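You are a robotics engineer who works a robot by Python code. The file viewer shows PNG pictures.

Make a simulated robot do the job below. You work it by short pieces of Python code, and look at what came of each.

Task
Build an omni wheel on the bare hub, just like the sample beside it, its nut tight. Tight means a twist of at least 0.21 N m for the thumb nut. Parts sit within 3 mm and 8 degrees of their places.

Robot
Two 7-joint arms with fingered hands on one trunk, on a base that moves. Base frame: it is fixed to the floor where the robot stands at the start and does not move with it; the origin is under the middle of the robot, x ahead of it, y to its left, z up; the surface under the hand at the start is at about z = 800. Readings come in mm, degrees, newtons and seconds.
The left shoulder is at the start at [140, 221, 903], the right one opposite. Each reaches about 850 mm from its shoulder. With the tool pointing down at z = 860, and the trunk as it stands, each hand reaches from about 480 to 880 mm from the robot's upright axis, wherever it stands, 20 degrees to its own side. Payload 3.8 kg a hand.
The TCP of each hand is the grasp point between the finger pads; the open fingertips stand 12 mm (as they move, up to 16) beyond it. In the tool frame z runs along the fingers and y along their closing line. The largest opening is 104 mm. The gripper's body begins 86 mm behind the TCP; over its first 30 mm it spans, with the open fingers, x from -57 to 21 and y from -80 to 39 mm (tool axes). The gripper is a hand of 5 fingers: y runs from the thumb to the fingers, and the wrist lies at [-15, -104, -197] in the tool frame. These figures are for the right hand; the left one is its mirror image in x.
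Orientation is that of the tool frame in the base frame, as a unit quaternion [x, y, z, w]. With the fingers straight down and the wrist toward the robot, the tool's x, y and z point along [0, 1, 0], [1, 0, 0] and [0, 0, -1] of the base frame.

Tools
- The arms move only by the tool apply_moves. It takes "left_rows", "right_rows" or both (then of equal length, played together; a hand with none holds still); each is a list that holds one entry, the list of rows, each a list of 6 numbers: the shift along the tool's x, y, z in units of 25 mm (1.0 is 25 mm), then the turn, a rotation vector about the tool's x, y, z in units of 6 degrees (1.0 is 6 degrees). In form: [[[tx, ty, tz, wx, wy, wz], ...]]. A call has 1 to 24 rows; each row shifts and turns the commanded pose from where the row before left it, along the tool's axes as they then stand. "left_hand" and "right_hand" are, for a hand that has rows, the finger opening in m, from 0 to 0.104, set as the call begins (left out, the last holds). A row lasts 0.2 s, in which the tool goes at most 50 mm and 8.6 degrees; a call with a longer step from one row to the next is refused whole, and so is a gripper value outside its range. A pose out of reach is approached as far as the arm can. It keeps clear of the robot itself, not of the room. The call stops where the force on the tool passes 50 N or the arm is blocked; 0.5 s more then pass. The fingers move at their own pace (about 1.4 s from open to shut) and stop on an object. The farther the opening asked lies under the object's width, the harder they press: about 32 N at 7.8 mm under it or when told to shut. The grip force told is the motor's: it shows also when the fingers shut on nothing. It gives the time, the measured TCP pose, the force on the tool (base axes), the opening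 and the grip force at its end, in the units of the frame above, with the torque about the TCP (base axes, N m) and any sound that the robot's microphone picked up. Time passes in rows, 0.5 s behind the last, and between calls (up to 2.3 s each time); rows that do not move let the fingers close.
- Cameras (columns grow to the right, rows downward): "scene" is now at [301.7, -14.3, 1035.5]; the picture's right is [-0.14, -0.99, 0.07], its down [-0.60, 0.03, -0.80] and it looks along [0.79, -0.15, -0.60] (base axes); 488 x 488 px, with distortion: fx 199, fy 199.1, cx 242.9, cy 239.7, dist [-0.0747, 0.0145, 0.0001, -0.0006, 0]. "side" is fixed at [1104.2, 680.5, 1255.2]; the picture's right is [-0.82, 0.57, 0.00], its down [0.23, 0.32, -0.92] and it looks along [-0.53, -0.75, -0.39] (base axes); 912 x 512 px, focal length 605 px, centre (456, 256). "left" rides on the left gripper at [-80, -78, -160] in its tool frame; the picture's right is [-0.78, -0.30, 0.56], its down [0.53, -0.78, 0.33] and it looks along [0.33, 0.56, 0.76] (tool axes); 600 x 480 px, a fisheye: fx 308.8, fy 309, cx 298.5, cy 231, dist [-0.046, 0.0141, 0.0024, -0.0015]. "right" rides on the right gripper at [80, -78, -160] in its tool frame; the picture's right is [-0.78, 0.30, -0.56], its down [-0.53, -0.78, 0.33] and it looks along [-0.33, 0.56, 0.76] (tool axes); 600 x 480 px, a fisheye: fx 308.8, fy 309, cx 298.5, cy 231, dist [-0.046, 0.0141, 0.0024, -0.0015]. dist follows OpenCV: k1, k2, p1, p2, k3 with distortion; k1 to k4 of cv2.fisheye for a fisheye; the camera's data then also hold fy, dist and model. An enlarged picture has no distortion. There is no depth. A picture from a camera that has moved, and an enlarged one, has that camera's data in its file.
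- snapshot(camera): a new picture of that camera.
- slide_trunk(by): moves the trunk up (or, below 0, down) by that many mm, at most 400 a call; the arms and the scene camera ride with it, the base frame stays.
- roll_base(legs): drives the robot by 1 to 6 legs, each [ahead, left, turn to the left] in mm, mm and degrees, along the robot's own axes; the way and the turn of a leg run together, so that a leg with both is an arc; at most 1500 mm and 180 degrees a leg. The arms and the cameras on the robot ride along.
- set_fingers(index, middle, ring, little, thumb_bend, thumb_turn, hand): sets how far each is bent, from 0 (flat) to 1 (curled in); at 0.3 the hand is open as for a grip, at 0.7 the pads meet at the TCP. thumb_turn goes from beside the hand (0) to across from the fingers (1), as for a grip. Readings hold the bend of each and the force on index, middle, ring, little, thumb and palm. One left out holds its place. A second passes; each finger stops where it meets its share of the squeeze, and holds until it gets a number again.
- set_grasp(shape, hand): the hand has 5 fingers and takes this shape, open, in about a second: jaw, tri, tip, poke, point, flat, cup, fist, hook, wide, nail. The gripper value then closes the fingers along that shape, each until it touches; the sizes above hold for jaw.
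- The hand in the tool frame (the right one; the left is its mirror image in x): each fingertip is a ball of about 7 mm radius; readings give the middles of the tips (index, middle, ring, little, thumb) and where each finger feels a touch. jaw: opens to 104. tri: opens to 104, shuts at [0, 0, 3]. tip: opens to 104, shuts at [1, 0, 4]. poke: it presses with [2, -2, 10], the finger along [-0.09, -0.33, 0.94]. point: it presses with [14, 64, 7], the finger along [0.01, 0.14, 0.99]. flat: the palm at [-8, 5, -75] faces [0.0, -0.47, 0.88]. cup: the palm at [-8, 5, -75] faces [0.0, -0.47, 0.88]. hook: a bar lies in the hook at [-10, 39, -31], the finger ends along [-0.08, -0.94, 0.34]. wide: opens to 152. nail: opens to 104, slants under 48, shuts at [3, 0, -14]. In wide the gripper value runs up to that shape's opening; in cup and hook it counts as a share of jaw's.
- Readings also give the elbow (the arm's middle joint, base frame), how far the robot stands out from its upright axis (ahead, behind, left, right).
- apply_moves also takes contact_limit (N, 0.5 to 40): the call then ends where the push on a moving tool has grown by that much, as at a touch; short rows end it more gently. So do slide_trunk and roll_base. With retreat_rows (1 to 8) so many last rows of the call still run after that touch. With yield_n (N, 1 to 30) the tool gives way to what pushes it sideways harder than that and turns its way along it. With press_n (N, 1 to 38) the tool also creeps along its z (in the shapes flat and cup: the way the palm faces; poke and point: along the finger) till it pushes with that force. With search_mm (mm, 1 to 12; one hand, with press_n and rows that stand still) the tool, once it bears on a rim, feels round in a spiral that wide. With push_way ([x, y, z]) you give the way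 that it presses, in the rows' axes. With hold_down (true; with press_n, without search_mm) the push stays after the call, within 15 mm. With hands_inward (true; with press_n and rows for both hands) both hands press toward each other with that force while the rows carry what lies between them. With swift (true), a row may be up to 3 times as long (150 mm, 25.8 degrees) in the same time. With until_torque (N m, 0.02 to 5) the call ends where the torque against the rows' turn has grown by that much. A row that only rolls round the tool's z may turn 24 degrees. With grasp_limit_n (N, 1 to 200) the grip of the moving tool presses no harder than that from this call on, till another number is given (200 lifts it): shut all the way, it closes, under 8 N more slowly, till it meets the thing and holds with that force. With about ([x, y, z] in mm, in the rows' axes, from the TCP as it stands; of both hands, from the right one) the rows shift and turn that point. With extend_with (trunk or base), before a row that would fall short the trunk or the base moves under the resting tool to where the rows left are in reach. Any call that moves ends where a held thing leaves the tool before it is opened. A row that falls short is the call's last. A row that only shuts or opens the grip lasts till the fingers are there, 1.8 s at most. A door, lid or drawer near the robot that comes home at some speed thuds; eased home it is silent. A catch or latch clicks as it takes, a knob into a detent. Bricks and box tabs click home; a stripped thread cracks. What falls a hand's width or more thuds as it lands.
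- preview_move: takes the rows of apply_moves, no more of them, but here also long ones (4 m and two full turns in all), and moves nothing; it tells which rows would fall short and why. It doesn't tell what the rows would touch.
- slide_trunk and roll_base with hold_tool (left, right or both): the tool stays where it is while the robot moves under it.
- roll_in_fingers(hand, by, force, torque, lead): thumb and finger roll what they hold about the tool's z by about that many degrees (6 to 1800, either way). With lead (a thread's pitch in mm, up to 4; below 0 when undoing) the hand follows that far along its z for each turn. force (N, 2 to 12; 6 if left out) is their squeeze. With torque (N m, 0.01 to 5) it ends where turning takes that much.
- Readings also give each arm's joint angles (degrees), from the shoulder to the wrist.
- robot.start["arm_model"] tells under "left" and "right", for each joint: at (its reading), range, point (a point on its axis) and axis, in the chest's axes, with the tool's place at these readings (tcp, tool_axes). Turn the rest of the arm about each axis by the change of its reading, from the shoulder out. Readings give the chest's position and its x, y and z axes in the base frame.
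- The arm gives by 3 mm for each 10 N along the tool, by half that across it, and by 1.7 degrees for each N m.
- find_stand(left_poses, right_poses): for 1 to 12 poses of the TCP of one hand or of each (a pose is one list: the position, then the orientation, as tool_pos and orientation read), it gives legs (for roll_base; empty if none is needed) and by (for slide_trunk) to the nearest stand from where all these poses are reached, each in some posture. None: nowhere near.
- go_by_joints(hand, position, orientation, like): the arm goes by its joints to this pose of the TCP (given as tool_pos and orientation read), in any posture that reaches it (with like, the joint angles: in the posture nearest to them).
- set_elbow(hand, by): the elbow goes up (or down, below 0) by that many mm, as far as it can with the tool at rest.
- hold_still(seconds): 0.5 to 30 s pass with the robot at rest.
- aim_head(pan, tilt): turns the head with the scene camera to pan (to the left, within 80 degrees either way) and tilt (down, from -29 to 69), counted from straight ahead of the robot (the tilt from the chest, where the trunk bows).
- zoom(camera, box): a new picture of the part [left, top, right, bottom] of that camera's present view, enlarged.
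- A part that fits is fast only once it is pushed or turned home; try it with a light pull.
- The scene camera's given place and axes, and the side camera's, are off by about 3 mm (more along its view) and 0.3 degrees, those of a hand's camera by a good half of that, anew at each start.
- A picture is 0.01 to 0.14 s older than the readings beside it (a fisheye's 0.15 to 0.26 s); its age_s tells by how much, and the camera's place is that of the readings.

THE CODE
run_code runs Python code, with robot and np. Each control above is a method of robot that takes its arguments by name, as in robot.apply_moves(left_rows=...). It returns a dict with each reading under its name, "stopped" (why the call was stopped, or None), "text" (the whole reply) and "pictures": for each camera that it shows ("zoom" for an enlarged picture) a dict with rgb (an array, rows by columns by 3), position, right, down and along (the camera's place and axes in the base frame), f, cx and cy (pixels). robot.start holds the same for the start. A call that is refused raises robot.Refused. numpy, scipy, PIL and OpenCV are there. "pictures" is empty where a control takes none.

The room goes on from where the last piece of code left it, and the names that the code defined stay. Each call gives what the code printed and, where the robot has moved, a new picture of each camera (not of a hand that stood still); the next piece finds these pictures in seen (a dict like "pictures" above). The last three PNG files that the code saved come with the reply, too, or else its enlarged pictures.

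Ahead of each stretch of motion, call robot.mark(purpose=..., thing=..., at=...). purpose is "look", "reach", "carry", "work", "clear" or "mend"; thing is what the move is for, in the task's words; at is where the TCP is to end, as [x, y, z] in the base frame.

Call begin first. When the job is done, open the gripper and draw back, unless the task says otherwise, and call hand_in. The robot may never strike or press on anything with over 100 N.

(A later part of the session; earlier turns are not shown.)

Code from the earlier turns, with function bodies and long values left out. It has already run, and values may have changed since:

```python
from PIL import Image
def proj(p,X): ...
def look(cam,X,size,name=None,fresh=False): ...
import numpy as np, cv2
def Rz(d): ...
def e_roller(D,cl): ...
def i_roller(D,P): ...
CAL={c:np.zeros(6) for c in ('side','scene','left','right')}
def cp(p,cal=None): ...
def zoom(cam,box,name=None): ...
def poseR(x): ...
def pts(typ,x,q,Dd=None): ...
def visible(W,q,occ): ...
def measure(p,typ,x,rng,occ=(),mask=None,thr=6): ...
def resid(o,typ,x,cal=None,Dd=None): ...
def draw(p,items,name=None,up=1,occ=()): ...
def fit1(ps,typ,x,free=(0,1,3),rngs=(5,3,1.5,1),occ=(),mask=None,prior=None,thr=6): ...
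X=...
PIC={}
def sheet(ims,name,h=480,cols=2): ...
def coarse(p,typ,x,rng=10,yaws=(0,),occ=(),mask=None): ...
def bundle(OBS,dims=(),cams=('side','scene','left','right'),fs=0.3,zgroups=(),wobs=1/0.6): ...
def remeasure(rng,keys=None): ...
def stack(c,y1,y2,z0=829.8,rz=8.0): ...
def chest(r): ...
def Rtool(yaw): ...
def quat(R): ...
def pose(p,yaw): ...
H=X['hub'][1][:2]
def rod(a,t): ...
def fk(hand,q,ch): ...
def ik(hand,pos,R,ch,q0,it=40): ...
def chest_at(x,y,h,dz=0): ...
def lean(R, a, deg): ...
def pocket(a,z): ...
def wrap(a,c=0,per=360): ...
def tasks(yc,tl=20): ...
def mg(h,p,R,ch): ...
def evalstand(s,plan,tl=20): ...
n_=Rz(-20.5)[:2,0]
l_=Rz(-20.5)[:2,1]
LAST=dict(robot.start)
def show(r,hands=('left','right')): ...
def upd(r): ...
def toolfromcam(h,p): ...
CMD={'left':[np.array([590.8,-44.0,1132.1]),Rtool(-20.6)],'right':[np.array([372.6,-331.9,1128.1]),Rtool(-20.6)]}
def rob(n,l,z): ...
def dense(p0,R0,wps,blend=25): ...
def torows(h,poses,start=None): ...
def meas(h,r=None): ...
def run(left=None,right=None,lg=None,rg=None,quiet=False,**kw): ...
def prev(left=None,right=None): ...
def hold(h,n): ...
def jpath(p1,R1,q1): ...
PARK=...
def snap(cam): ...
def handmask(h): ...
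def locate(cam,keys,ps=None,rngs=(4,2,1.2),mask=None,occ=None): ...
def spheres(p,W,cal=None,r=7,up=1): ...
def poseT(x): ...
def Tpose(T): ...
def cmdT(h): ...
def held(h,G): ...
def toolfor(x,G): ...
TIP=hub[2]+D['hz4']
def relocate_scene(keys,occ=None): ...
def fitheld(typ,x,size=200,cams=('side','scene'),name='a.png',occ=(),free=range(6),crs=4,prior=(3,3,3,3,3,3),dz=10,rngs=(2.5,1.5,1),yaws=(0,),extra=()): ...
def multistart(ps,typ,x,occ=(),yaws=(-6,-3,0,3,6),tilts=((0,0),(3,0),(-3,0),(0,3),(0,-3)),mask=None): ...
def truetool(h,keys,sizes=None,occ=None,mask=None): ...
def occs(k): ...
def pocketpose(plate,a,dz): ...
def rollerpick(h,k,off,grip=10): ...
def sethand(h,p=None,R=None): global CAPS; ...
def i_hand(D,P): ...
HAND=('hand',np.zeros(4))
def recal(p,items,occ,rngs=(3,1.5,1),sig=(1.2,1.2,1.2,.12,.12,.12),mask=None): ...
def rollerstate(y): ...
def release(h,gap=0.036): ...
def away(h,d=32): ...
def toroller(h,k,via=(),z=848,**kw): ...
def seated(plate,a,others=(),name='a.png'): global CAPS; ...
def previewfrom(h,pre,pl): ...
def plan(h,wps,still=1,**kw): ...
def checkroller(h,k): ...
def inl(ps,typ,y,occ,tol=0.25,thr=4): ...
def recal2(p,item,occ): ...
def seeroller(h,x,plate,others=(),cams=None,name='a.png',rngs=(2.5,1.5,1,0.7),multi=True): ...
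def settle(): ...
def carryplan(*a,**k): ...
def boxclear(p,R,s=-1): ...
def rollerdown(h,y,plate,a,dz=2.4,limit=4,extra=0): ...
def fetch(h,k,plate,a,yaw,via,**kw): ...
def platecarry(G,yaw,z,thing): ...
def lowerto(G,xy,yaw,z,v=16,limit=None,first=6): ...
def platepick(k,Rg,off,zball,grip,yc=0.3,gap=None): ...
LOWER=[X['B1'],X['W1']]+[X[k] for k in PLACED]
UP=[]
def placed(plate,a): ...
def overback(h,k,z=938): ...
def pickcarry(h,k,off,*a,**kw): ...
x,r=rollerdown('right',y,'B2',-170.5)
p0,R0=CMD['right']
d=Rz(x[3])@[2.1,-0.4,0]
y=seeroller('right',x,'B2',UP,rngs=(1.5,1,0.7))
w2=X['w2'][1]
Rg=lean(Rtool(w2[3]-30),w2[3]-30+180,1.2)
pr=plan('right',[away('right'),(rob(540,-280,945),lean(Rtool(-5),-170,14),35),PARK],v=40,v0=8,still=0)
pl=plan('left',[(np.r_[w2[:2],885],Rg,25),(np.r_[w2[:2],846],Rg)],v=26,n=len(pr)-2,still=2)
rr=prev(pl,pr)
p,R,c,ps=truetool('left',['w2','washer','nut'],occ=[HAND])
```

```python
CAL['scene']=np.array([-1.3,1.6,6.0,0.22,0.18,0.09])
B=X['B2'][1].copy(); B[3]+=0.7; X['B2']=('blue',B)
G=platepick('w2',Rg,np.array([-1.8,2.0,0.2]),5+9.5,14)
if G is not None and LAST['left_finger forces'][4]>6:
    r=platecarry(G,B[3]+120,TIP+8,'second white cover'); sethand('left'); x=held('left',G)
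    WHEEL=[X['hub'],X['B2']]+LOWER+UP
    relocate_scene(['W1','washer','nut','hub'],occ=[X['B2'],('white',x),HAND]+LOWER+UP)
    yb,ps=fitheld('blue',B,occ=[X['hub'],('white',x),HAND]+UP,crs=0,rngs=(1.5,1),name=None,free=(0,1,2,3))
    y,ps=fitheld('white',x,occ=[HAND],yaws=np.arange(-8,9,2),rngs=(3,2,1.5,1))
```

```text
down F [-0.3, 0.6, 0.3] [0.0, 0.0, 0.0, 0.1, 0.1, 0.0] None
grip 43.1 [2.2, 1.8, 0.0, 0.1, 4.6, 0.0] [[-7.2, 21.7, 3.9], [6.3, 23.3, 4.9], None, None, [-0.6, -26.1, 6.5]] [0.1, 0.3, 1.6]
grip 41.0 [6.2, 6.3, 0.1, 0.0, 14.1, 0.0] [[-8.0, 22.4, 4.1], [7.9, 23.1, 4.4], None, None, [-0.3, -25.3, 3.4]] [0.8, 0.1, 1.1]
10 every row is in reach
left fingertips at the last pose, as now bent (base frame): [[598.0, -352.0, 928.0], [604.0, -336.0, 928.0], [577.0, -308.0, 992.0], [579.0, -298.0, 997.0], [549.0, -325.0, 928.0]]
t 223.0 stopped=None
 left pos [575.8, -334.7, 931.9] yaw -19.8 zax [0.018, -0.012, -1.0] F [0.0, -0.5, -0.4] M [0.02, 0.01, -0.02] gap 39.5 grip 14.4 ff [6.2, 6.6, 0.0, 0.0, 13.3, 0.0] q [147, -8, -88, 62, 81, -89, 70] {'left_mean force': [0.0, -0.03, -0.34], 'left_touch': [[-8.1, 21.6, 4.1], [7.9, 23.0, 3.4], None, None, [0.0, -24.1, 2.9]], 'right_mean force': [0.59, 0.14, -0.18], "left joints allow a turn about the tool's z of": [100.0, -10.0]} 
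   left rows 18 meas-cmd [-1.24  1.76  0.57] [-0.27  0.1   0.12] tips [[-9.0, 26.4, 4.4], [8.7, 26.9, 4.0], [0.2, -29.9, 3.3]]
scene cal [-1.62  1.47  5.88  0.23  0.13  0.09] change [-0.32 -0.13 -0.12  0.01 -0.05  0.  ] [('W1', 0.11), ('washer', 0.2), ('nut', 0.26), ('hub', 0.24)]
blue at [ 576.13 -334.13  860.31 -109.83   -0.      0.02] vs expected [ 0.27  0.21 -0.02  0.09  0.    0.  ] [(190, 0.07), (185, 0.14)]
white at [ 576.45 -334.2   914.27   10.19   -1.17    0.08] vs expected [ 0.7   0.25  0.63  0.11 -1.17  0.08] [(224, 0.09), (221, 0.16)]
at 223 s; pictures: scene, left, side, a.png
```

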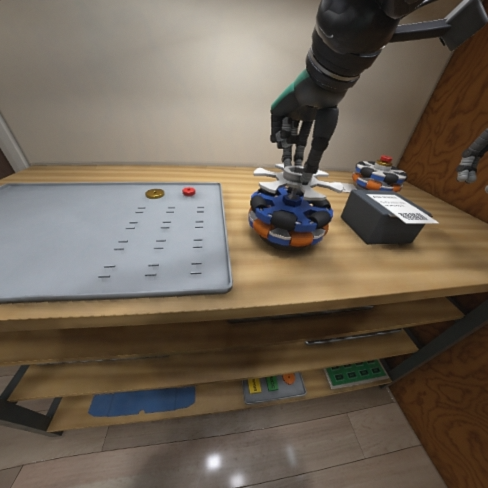

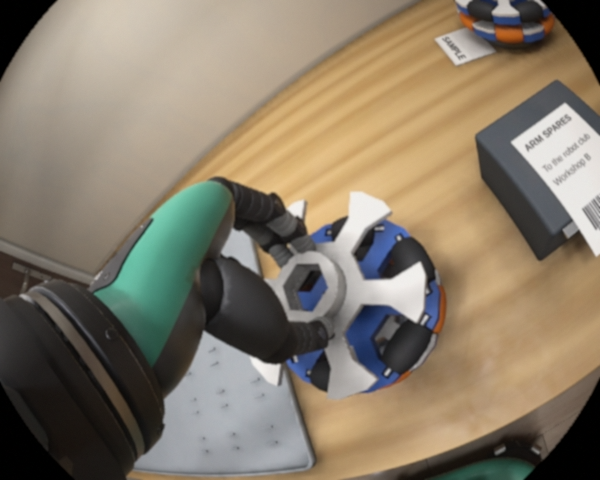

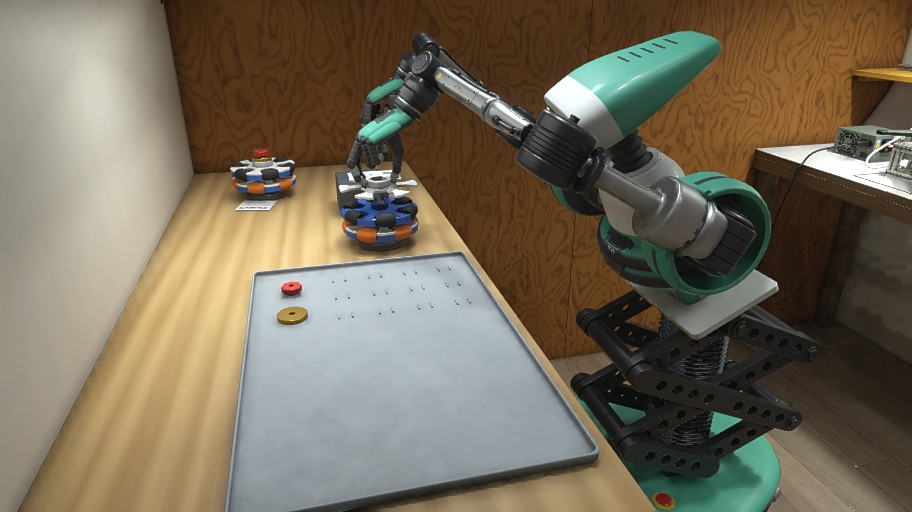

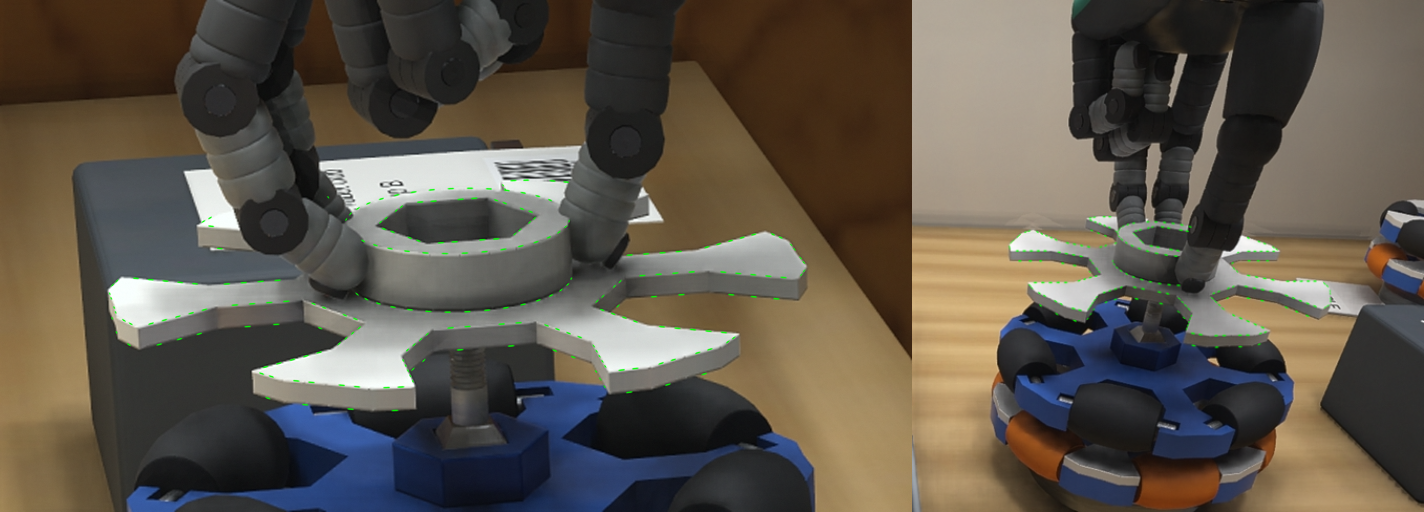

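```python
B=yb; X['B2']=('blue',yb); WHEEL=[X['hub'],X['B2']]+LOWER+UP
G=np.linalg.inv(cmdT('left'))@poseT(y)
r=lowerto(G,B[:2],B[3]+120,887.3)
x=held('left',G); sethand('left')
y,ps=fitheld('white',x,occ=[HAND]+WHEEL,yaws=np.arange(-3,4,1.5),rngs=(2,1.5,1),crs=2.5,name='b.png')
if np.abs(y-x).max()<2:
    G=np.linalg.inv(cmdT('left'))@poseT(y)
    r=lowerto(G,B[:2],B[3]+120,B[2]+12-0.8,limit=6,first=1.2)
    x=held('left',G); sethand('left')
    y,ps=fitheld('white',x,occ=[HAND]+WHEEL,yaws=np.arange(-3,4,1.5),rngs=(2,1.5,1),crs=2.5)
```

```text
t 224.1 stopped=None
 left pos [576.4, -334.9, 904.4] yaw -19.8 zax [0.023, 0.016, -1.0] F [-0.2, -0.1, -0.3] M [-0.02, -0.03, 0.01] gap 39.5 grip 13.9 ff [6.2, 6.5, 0.0, 0.1, 13.2, 0.1] q [145, -7, -89, 64, 79, -89, 71] {'left_mean force': [0.21, -0.31, -0.7], 'left_touch': [[-8.7, 22.6, 3.8], [8.4, 23.8, 3.7], None, None, [-0.3, -24.2, 3.7]], 'right_mean force': [-0.71, -0.32, 0.02], "left joints allow a turn about the tool's z of": [100.0, -10.0]} 
   left rows 5 meas-cmd [-0.29  1.84  0.09] [ 0.16 -0.1   0.16] tips [[-9.0, 26.4, 4.4], [8.7, 26.9, 4.0], [0.2, -29.9, 3.3]]
white at [ 577.1  -333.3   887.2    10.25    0.43   -0.14] vs expected [ 0.98  0.83 -0.1   0.07  0.43 -0.14] [(224, 0.14), (222, 0.15)]
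t 225.5 stopped=None
 left pos [574.7, -336.6, 889.2] yaw -19.8 zax [0.019, 0.008, -1.0] F [-0.6, 0.2, -0.1] M [-0.01, 0.04, -0.02] gap 39.5 grip 14.0 ff [6.2, 6.9, 0.0, 0.0, 14.0, 0.0] q [144, -7, -89, 66, 78, -88, 73] {'left_touch': [[-7.7, 21.7, 3.7], [7.8, 23.1, 4.1], None, None, [0.6, -24.9, 3.5]], "left joints allow a turn about the tool's z of": [110.0, -20.0]} 
   left rows 6 meas-cmd [-1.05  0.84  0.55] [0.13 0.   0.23] tips [[-9.0, 26.4, 4.4], [8.7, 26.9, 4.0], [0.2, -29.9, 3.3]]
white at [ 575.37 -334.59  872.23   10.04   -0.1    -0.04] vs expected [-0.76 -0.46  0.72 -0.14 -0.1  -0.04] [(196, 0.12), (189, 0.17)]
at 226 s; pictures: scene, left, side, b.png, a.png
```

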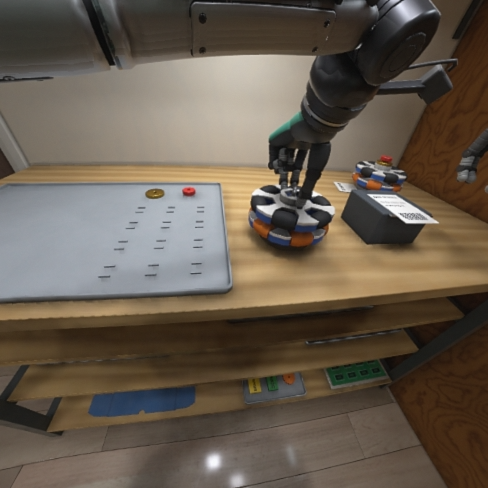

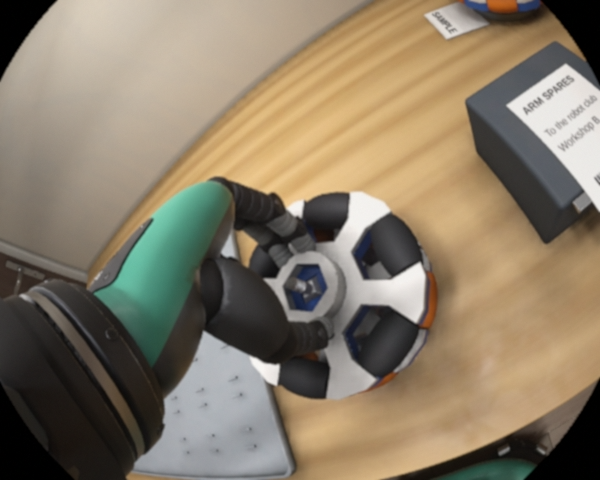

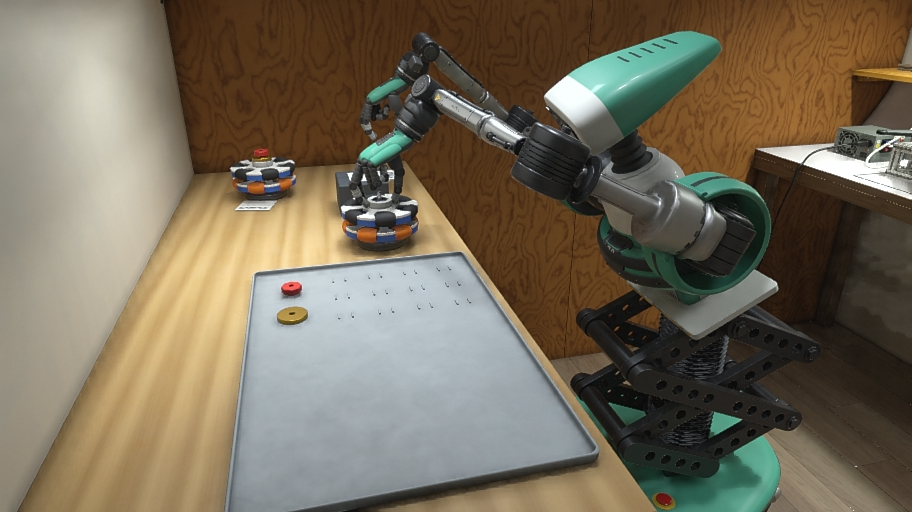

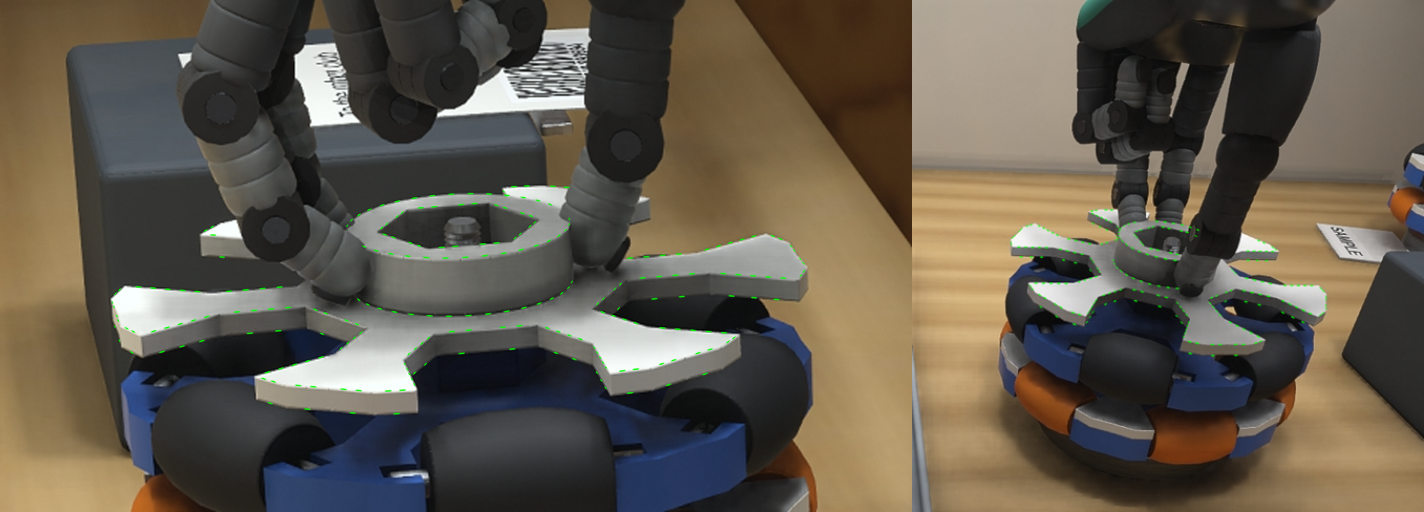

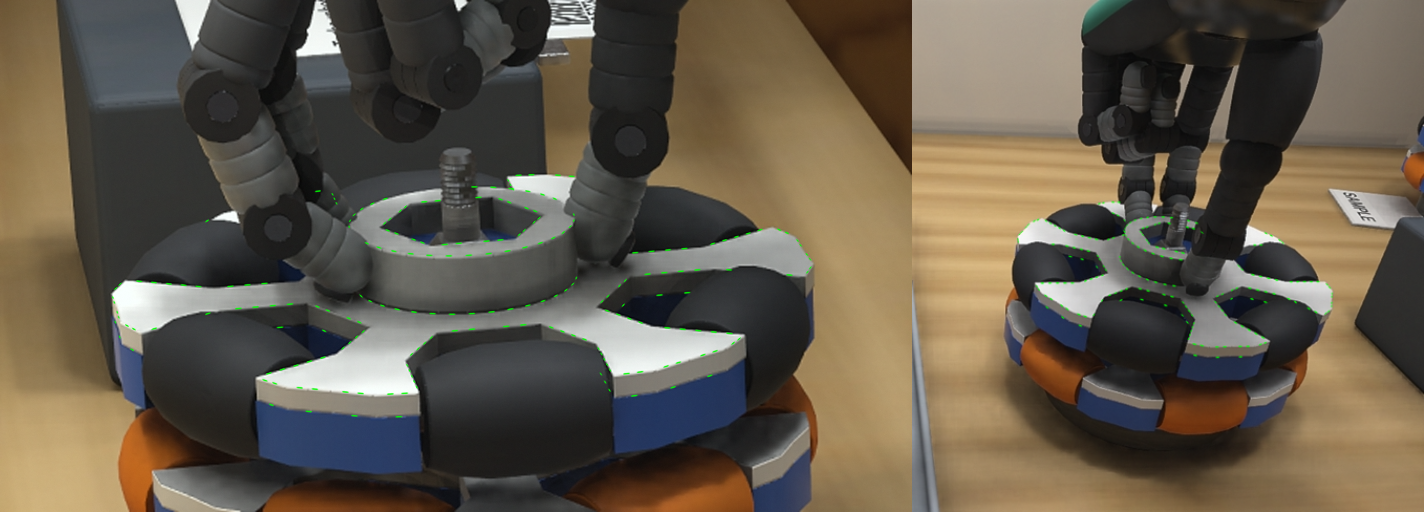

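```python
X['W2']=('white',y.copy()); del X['w2']; WHEEL.append(X['W2'])
wa=X['washer'][1]; nu=X['nut'][1]
pW=PIC['washer']
ims=[]
c_=(wa[:2]+nu[:2])/2
zs=look('side',np.r_[c_,808],330); zl0=PIC['washer'][2]
for p_ in (zs,PIC['washer'][3],PIC['nut'][3]):
    q=cp(p_); im=p_['rgb'].copy()
    for dn in (30,40,50,60,70):
        for z,col in ((804,(255,0,0)),(812,(0,255,0))):
            P=np.array([np.r_[c_+n_*dn+l_*t,z] for t in np.arange(-60,61,10)])
            for u in proj(q,P): cv2.circle(im,(int(u[0]),int(u[1])),1,col,-1)
    ims.append(im)
Image.fromarray(ims[0]).save('a.png'); sheet(ims[1:],'b.png',h=600)
print(fit1([zs],*X['washer'],free=(0,1),rngs=(2,1))[0]-wa,fit1([zs],*X['nut'],free=(0,1),rngs=(2,1))[0]-nu)
```

```text
[-0.32 -0.45  0.    0.  ] [-0.13 -0.12  0.    0.  ]
at 226 s; pictures: a.png, b.png
```

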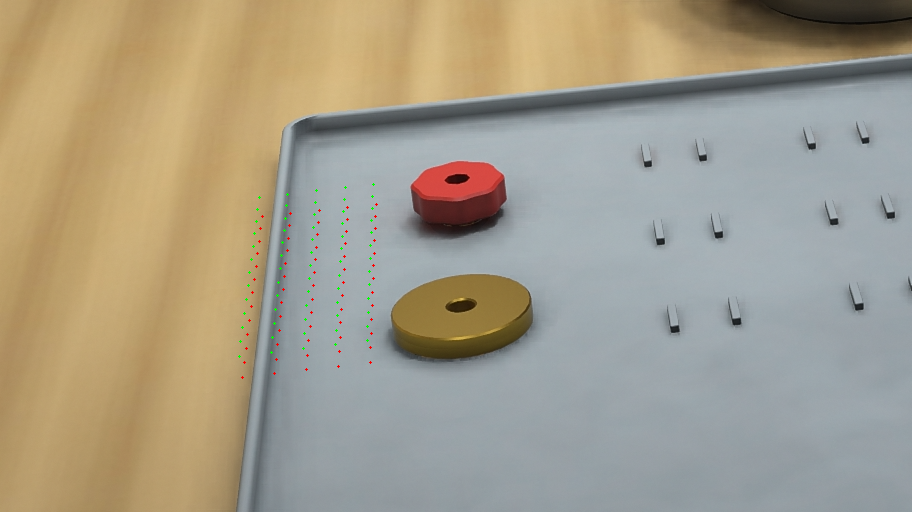

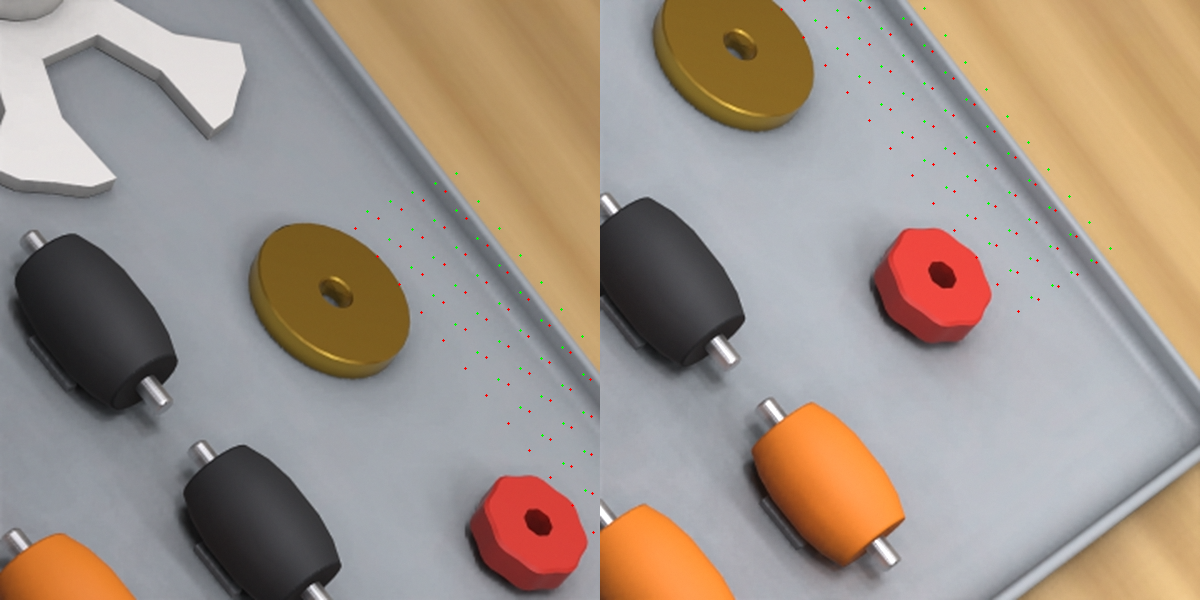

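```python
robot.mark(purpose='clear',thing='second white cover',at=[*H.round().tolist(),935])
r=run(left=hold('left',1),lg=0.056,quiet=True); print(r['left_finger_gap'],r['left_finger forces'],r['left_force'])
Rg=lean(Rtool(-24),-24+180,0.6); p0,R0=CMD['left']; o_=np.array([-1.5,1.8,0])
pl=plan('left',[(np.r_[p0[:2],942],R0,18),(np.r_[wa[:2],900]-o_,Rg,40),(np.r_[wa[:2],836]-o_,Rg)],v=42,v0=10,v1=7,still=2)
rr=prev(pl)
robot.mark(purpose='reach',thing='brass washer',at=[*wa[:2].round().tolist(),816])
if 'every row' in rr['text']: r=run(left=pl)
sethand('left'); p,R,c,ps=truetool('left',['washer','nut'],occ=[HAND])
tips=np.array(LAST['left_fingertips'])[[0,1,4]]; Wt=tips@R.T+p; snap('side'); snap('scene')
zs=look('side',p+[0,0,-15],150); zt=look('left',p+[0,0,-8],105); zc=look('scene',p+[0,0,-15],130)
sheet([spheres(zs,Wt),spheres(zt,Wt,c),spheres(zc,Wt)],'a.png',h=512)
print(fit1([zs,zc],*X['washer'],free=(0,1),rngs=(2,1),occ=[HAND])[0]-wa)
```

```text
56.0 [0.0, 0.1, 0.0, 0.1, 0.1, 0.0] [0.0, 0.2, 0.4]
15 every row is in reach
left fingertips at the last pose, as now bent (base frame): [[871.0, -151.0, 832.0], [878.0, -135.0, 832.0], [846.0, -103.0, 892.0], [849.0, -91.0, 898.0], [809.0, -114.0, 833.0]]
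t 230.3 stopped=None
 left pos [842.7, -129.3, 835.9] yaw -23.8 zax [0.008, -0.002, -1.0] F [0.4, 0.7, -0.1] M [0.02, 0.03, -0.01] gap 56.1 grip 0.1 ff [0.0, 0.0, 0.0, 0.0, 0.0, 0.1] q [132, 24, -91, 59, 78, -69, 34] {'left_mean force': [0.12, 0.04, 0.14], 'right_mean force': [-0.28, -0.31, -0.31], "left joints allow a turn about the tool's z of": [50.0, -60.0]} 
   left rows 15 meas-cmd [-0.93  1.47 -0.1 ] [0.14 0.07 0.17] tips [[-8.8, 35.2, 4.7], [9.2, 35.1, 4.3], [-0.2, -36.9, 2.8]]
left true-cmd [-0.35  1.37  1.92] [-0.06  0.08  0.11] fit 110 0.15
[-0.19 -0.33  0.    0.  ]
at 230 s; pictures: scene, left, side, a.png
```

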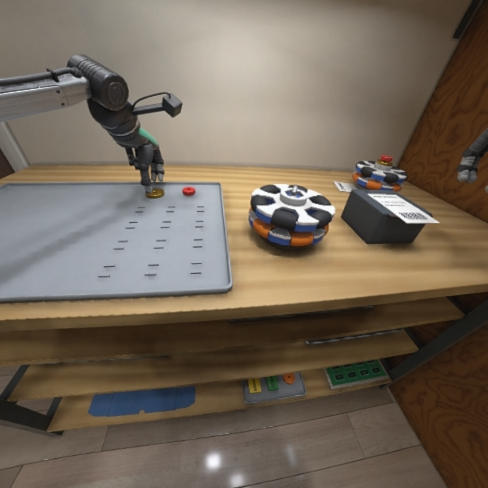

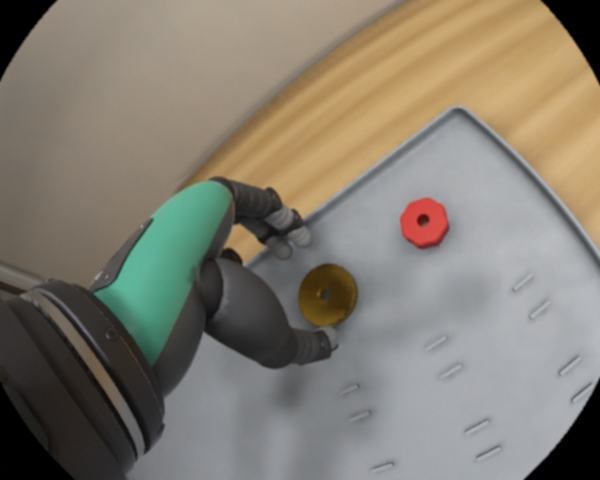

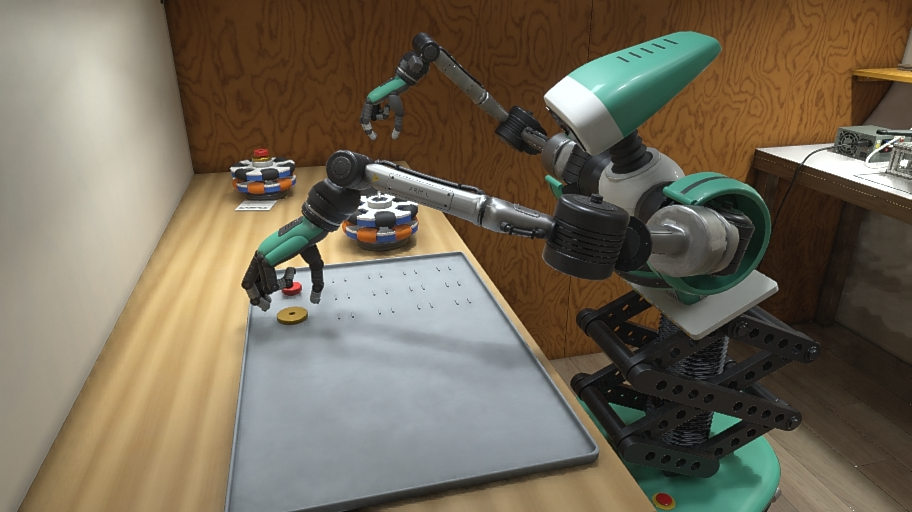

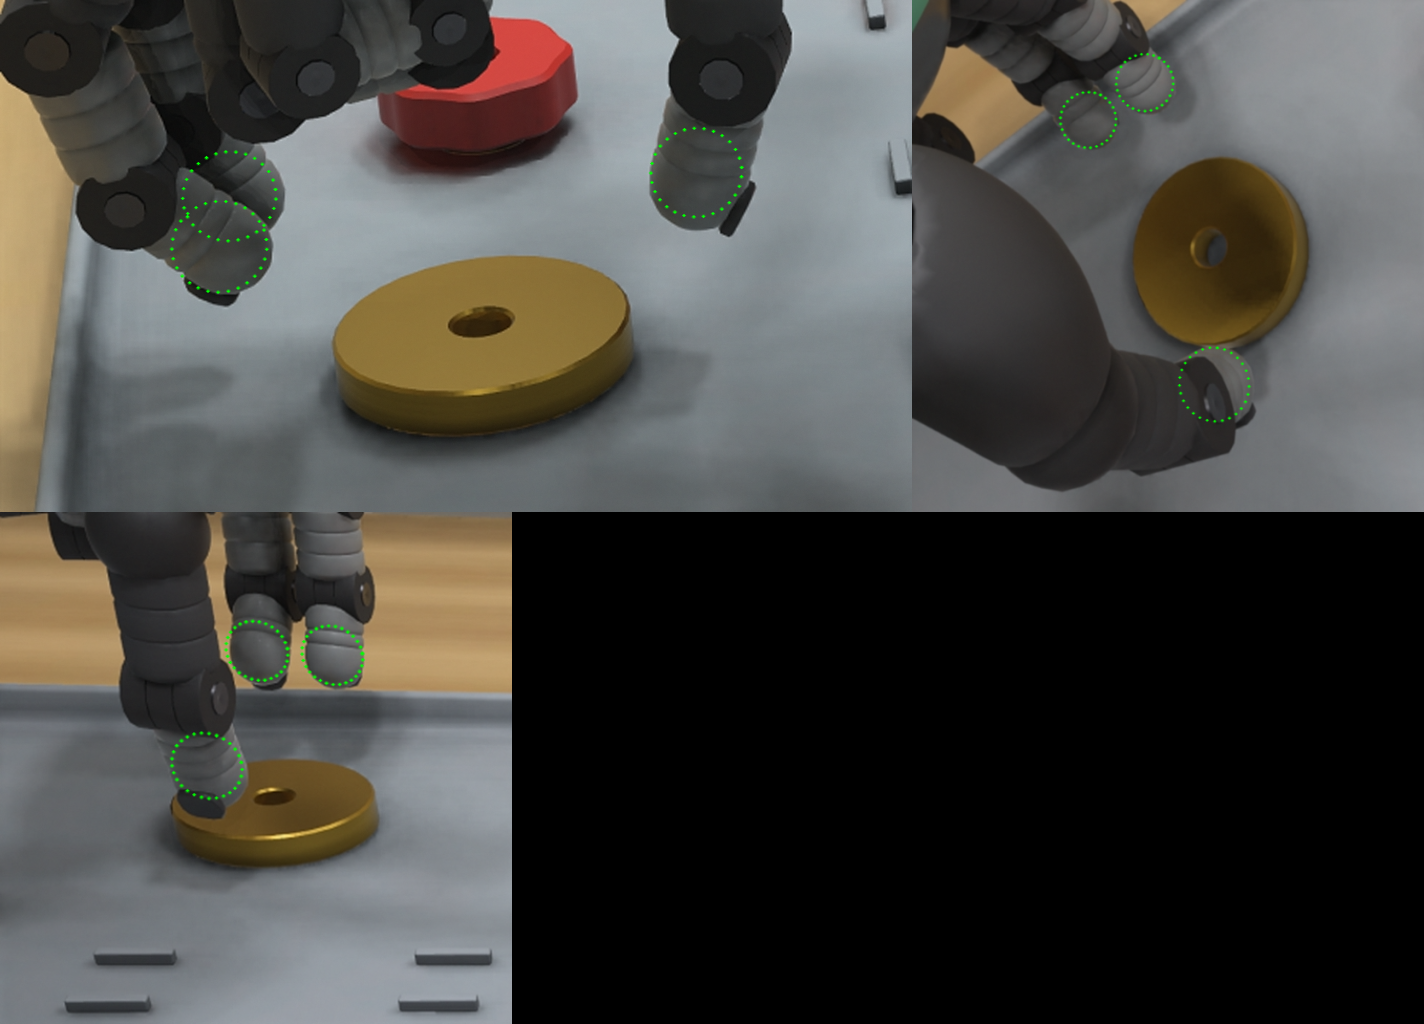

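```python
Rg=Rtool(-24); pg=np.r_[wa[:2]+[-0.15,-0.25],813.8]-Rg@[0,-0.2,0]-np.array([-0.6,1.3,0])
r=run(left=[(np.r_[pg[:2],z],Rg) for z in (831,826,821.5,818,816,814.8,813.8,813.8)],contact_limit=2.5)
print(r['left_fingertips'])
```

```text
t 232.5 stopped=stopped in row 8 (left hand): the force on the tool changed by as much as was asked; the commanded pose now lies on the row's line, as far along as the tool got
 left pos [841.5, -129.5, 815.9] yaw -23.9 zax [0.002, 0.001, -1.0] F [0.5, -0.1, 1.5] M [-0.03, -0.02, 0.01] gap 55.6 grip 0.1 ff [0.3, 0.8, 0.0, 0.1, 0.5, 0.0] q [130, 25, -91, 61, 77, -68, 36] {'left_touch': [None, [11.8, 33.7, 11.9], None, None, [-4.2, -41.2, 11.5]], "left joints allow a turn about the tool's z of": [50.0, -60.0], 'stopped in row 8 (left hand)': "the force on the tool changed by as much as was asked; the commanded pose now lies on the row's line, as far along as the tool got"} 
   left rows 8 meas-cmd [0. 0. 0.] [0. 0. 0.] tips [[-8.8, 35.2, 4.7], [8.0, 34.4, 3.5], [-0.1, -36.8, 2.9]]
[[-8.8, 35.2, 4.7], [8.0, 34.4, 3.5], [25.0, -6.7, -54.7], [36.7, -8.5, -61.6], [-0.1, -36.8, 2.9]]
at 232 s; pictures: scene, left, side
```

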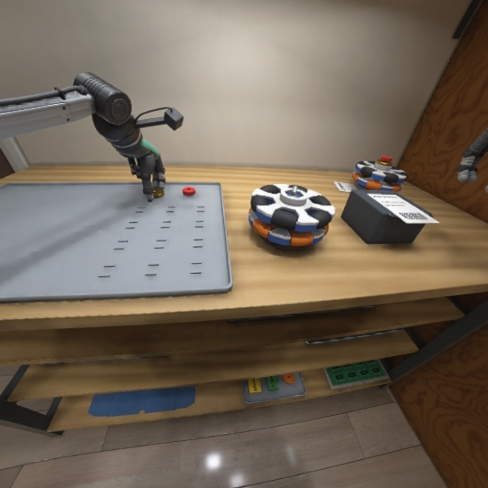

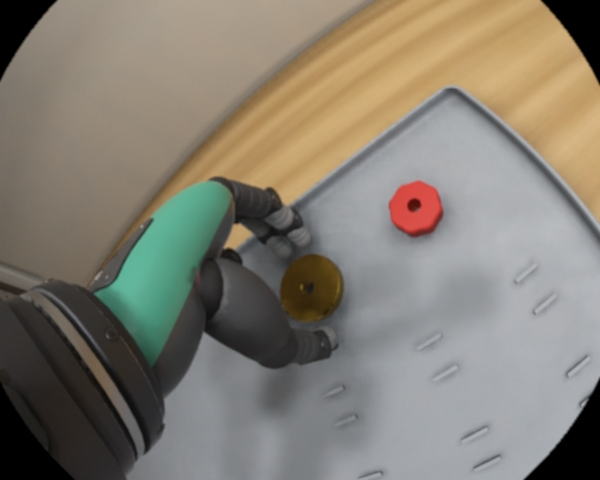

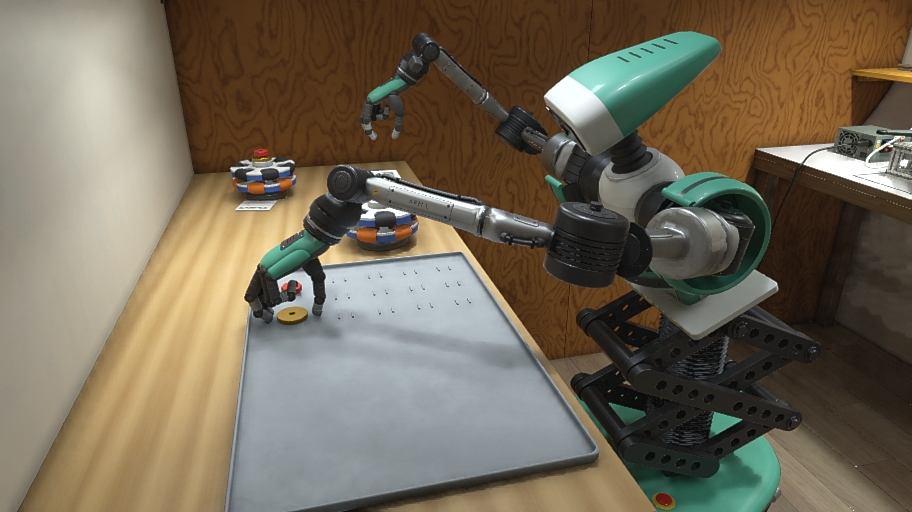

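```python
CMD['left']=[np.r_[pg[:2],815.0],Rg]
r=run(left=hold('left',3),lg=0.0,grasp_limit_n=10)
if r['left_finger forces'][4]<6: r=settle(); show(r,['left'])
G=np.linalg.inv(cmdT('left'))@poseT(wa)
if LAST['left_finger forces'][4]>5:
    robot.mark(purpose='carry',thing='brass washer',at=[*H.round().tolist(),902])
    p0=CMD['left'][0]; r=run(left=[(p0+[0,0,dz],Rg) for dz in (3,8,14,14)])
    x=held('left',G); sethand('left')
    y,ps=fitheld('washer',x,size=130,occ=[HAND],free=(0,1,2,4,5),dz=6,rngs=(2,1.5,1),prior=(3,3,3,3,5,5))
```

```text
t 233.8 stopped=None
 left pos [841.1, -129.4, 816.1] yaw -24.0 zax [-0.001, 0.002, -1.0] F [0.1, -0.3, 1.5] M [-0.04, 0.02, -0.02] gap 39.5 grip 9.6 ff [4.7, 3.0, 0.0, 0.0, 7.1, 0.1] q [130, 25, -91, 61, 77, -68, 35] {'left_mean force': [0.08, -0.04, 2.1], 'left_touch': [[-8.3, 21.7, 6.7], [7.1, 19.7, 4.5], None, None, [-1.2, -23.7, 4.9]], 'right_mean force': [-0.12, -0.25, 0.07], "left joints allow a turn about the tool's z of": [50.0, -60.0]} 
   left rows 3 meas-cmd [-1.67  1.2   1.1 ] [0.1  0.06 0.01] tips [[-8.9, 24.5, 4.2], [9.3, 25.1, 2.5], [-0.6, -28.7, 2.9]]
t 235.1 stopped=stopped in row 4 (left hand): the held thing left the tool; the commanded pose is now the measured one
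 left pos [841.9, -129.7, 826.6] yaw -24.0 zax [0.0, 0.0, -1.0] F [0.3, 0.4, 0.6] M [-0.01, 0.02, 0.0] gap 18.3 grip 0.0 ff [0.0, 0.0, 0.1, 0.1, 0.0, 0.0] q [131, 24, -91, 60, 77, -69, 35] {"left joints allow a turn about the tool's z of": [50.0, -60.0], 'stopped in row 4 (left hand)': 'the held thing left the tool; the commanded pose is now the measured one'} 
   left rows 4 meas-cmd [0. 0. 0.] [0. 0. 0.] tips [[-8.7, 14.8, 3.7], [9.4, 14.5, 4.3], [-0.2, -18.4, 3.6]]
washer at [ 839.69 -129.12  811.67    0.17   -0.81    1.76] vs expected [-1.58 -1.05 -3.95  0.   -0.81  1.76] [(21, 0.22), (20, 0.08)]
at 236 s; pictures: scene, left, side, a.png
```

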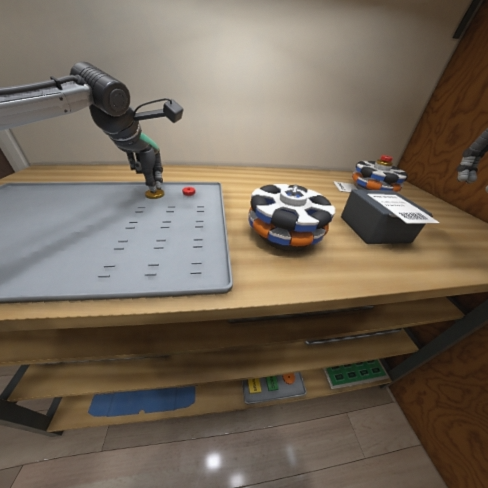

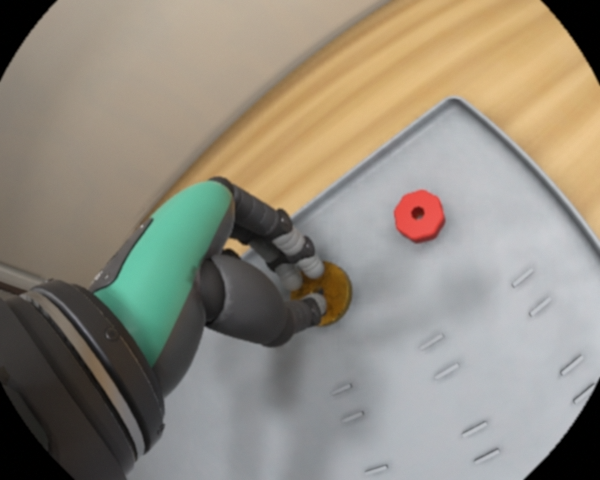

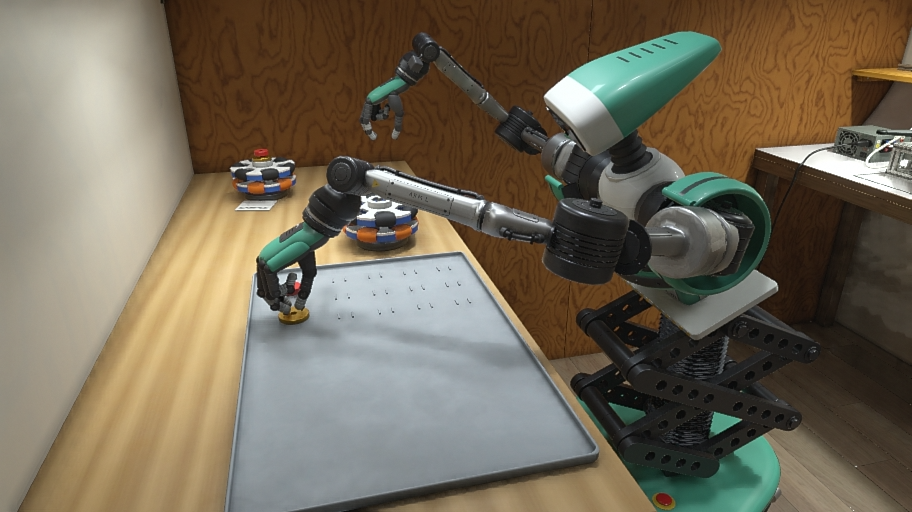

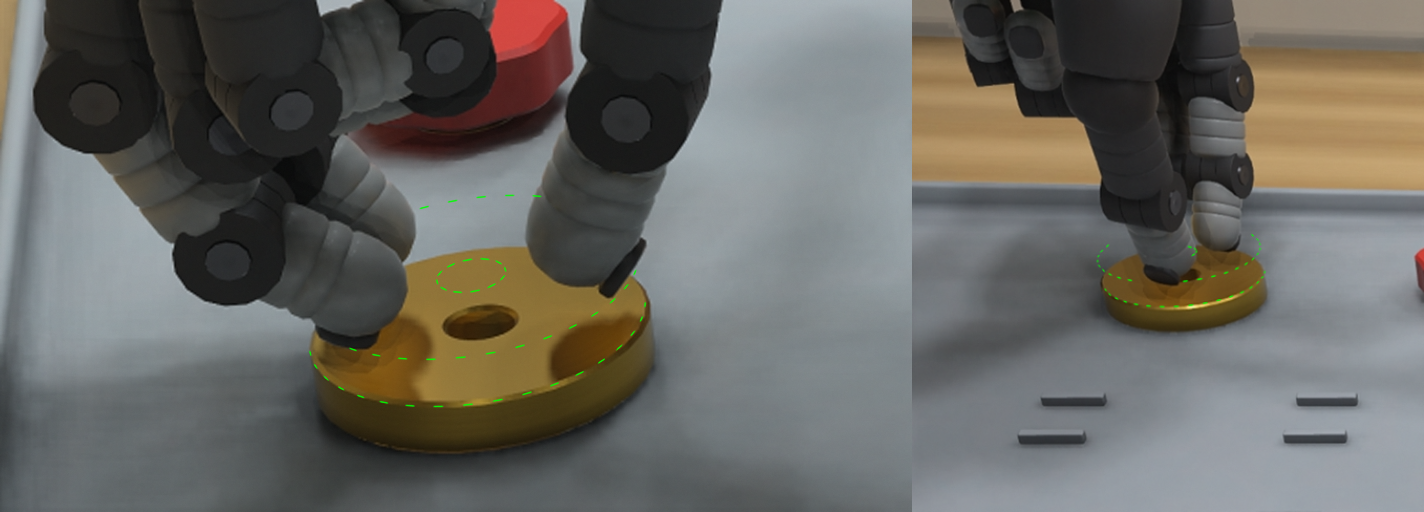

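```python
sethand('left'); y,ps=fitheld('washer',np.r_[wa,0,0],size=130,occ=[HAND],free=(0,1),dz=6,rngs=(2,1.5,1),crs=0,name=None); X['washer']=('washer',y[:4].copy()); wa=X['washer'][1]
robot.mark(purpose='reach',thing='thumb nut',at=[*nu[:2].round().tolist(),816])
r=upd(robot.set_grasp(shape='nail',hand='right')); print(r['right_fingertips'],r['right_bend'])
r=run(right=hold('right',3),rg=0.042); print(r['right_fingertips'],r['right_bend'])
for c_ in ('side','right','scene'): snap(c_)
p=CMD['right'][0]; look('side',p+[0,0,15],200,'a.png'); look('right',p+[0,0,5],110,'b.png'); look('left',wa[:3],100,'c.png',fresh=True);
```

```text
washer at [ 839.99 -128.66  804.02    0.15    0.      0.  ] vs expected [-2.14  0.31  0.    0.    0.    0.  ] [(52, 0.24), (50, 0.25)]
[[0.0, 58.2, 1.7], [-9.1, -4.5, -43.1], [-24.8, -6.4, -56.6], [-37.1, -8.0, -61.7], [-0.5, -59.3, 1.8]] [0.3, 0.9, 0.95, 0.96, 0.34, 0.98]
t 239.2 stopped=None
 right pos [410.7, -606.6, 949.9] yaw -34.8 zax [0.0, 0.0, -1.0] F [0.8, 0.3, 0.3] M [-0.02, -0.02, 0.02] gap 41.8 grip 0.0 ff [0.0, 0.0, 0.0, 0.0, 0.0, 0.0] q [140, 81, -72, 95, 80, -96, 24] {'left_mean force': [-0.12, -0.02, -0.14], 'right_mean force': [-0.2, -0.03, -0.06], "right joints allow a turn about the tool's z of": [60.0, -90.0]} 
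   right rows 3 meas-cmd [-0.53  1.68 -0.1 ] [ 0.   -0.    0.18] tips [[1.0, 28.0, -13.5], [-9.3, -4.6, -46.7], [1.8, -28.6, -15.4]]
[[1.0, 28.0, -13.5], [-9.3, -4.6, -46.7], [-25.1, -7.6, -54.9], [-36.1, -7.6, -61.0], [1.8, -28.6, -15.4]] [0.63, 0.93, 0.95, 0.96, 0.42, 1.0]
at 239 s; pictures: scene, right, left, side, a.png, b.png, c.png
```

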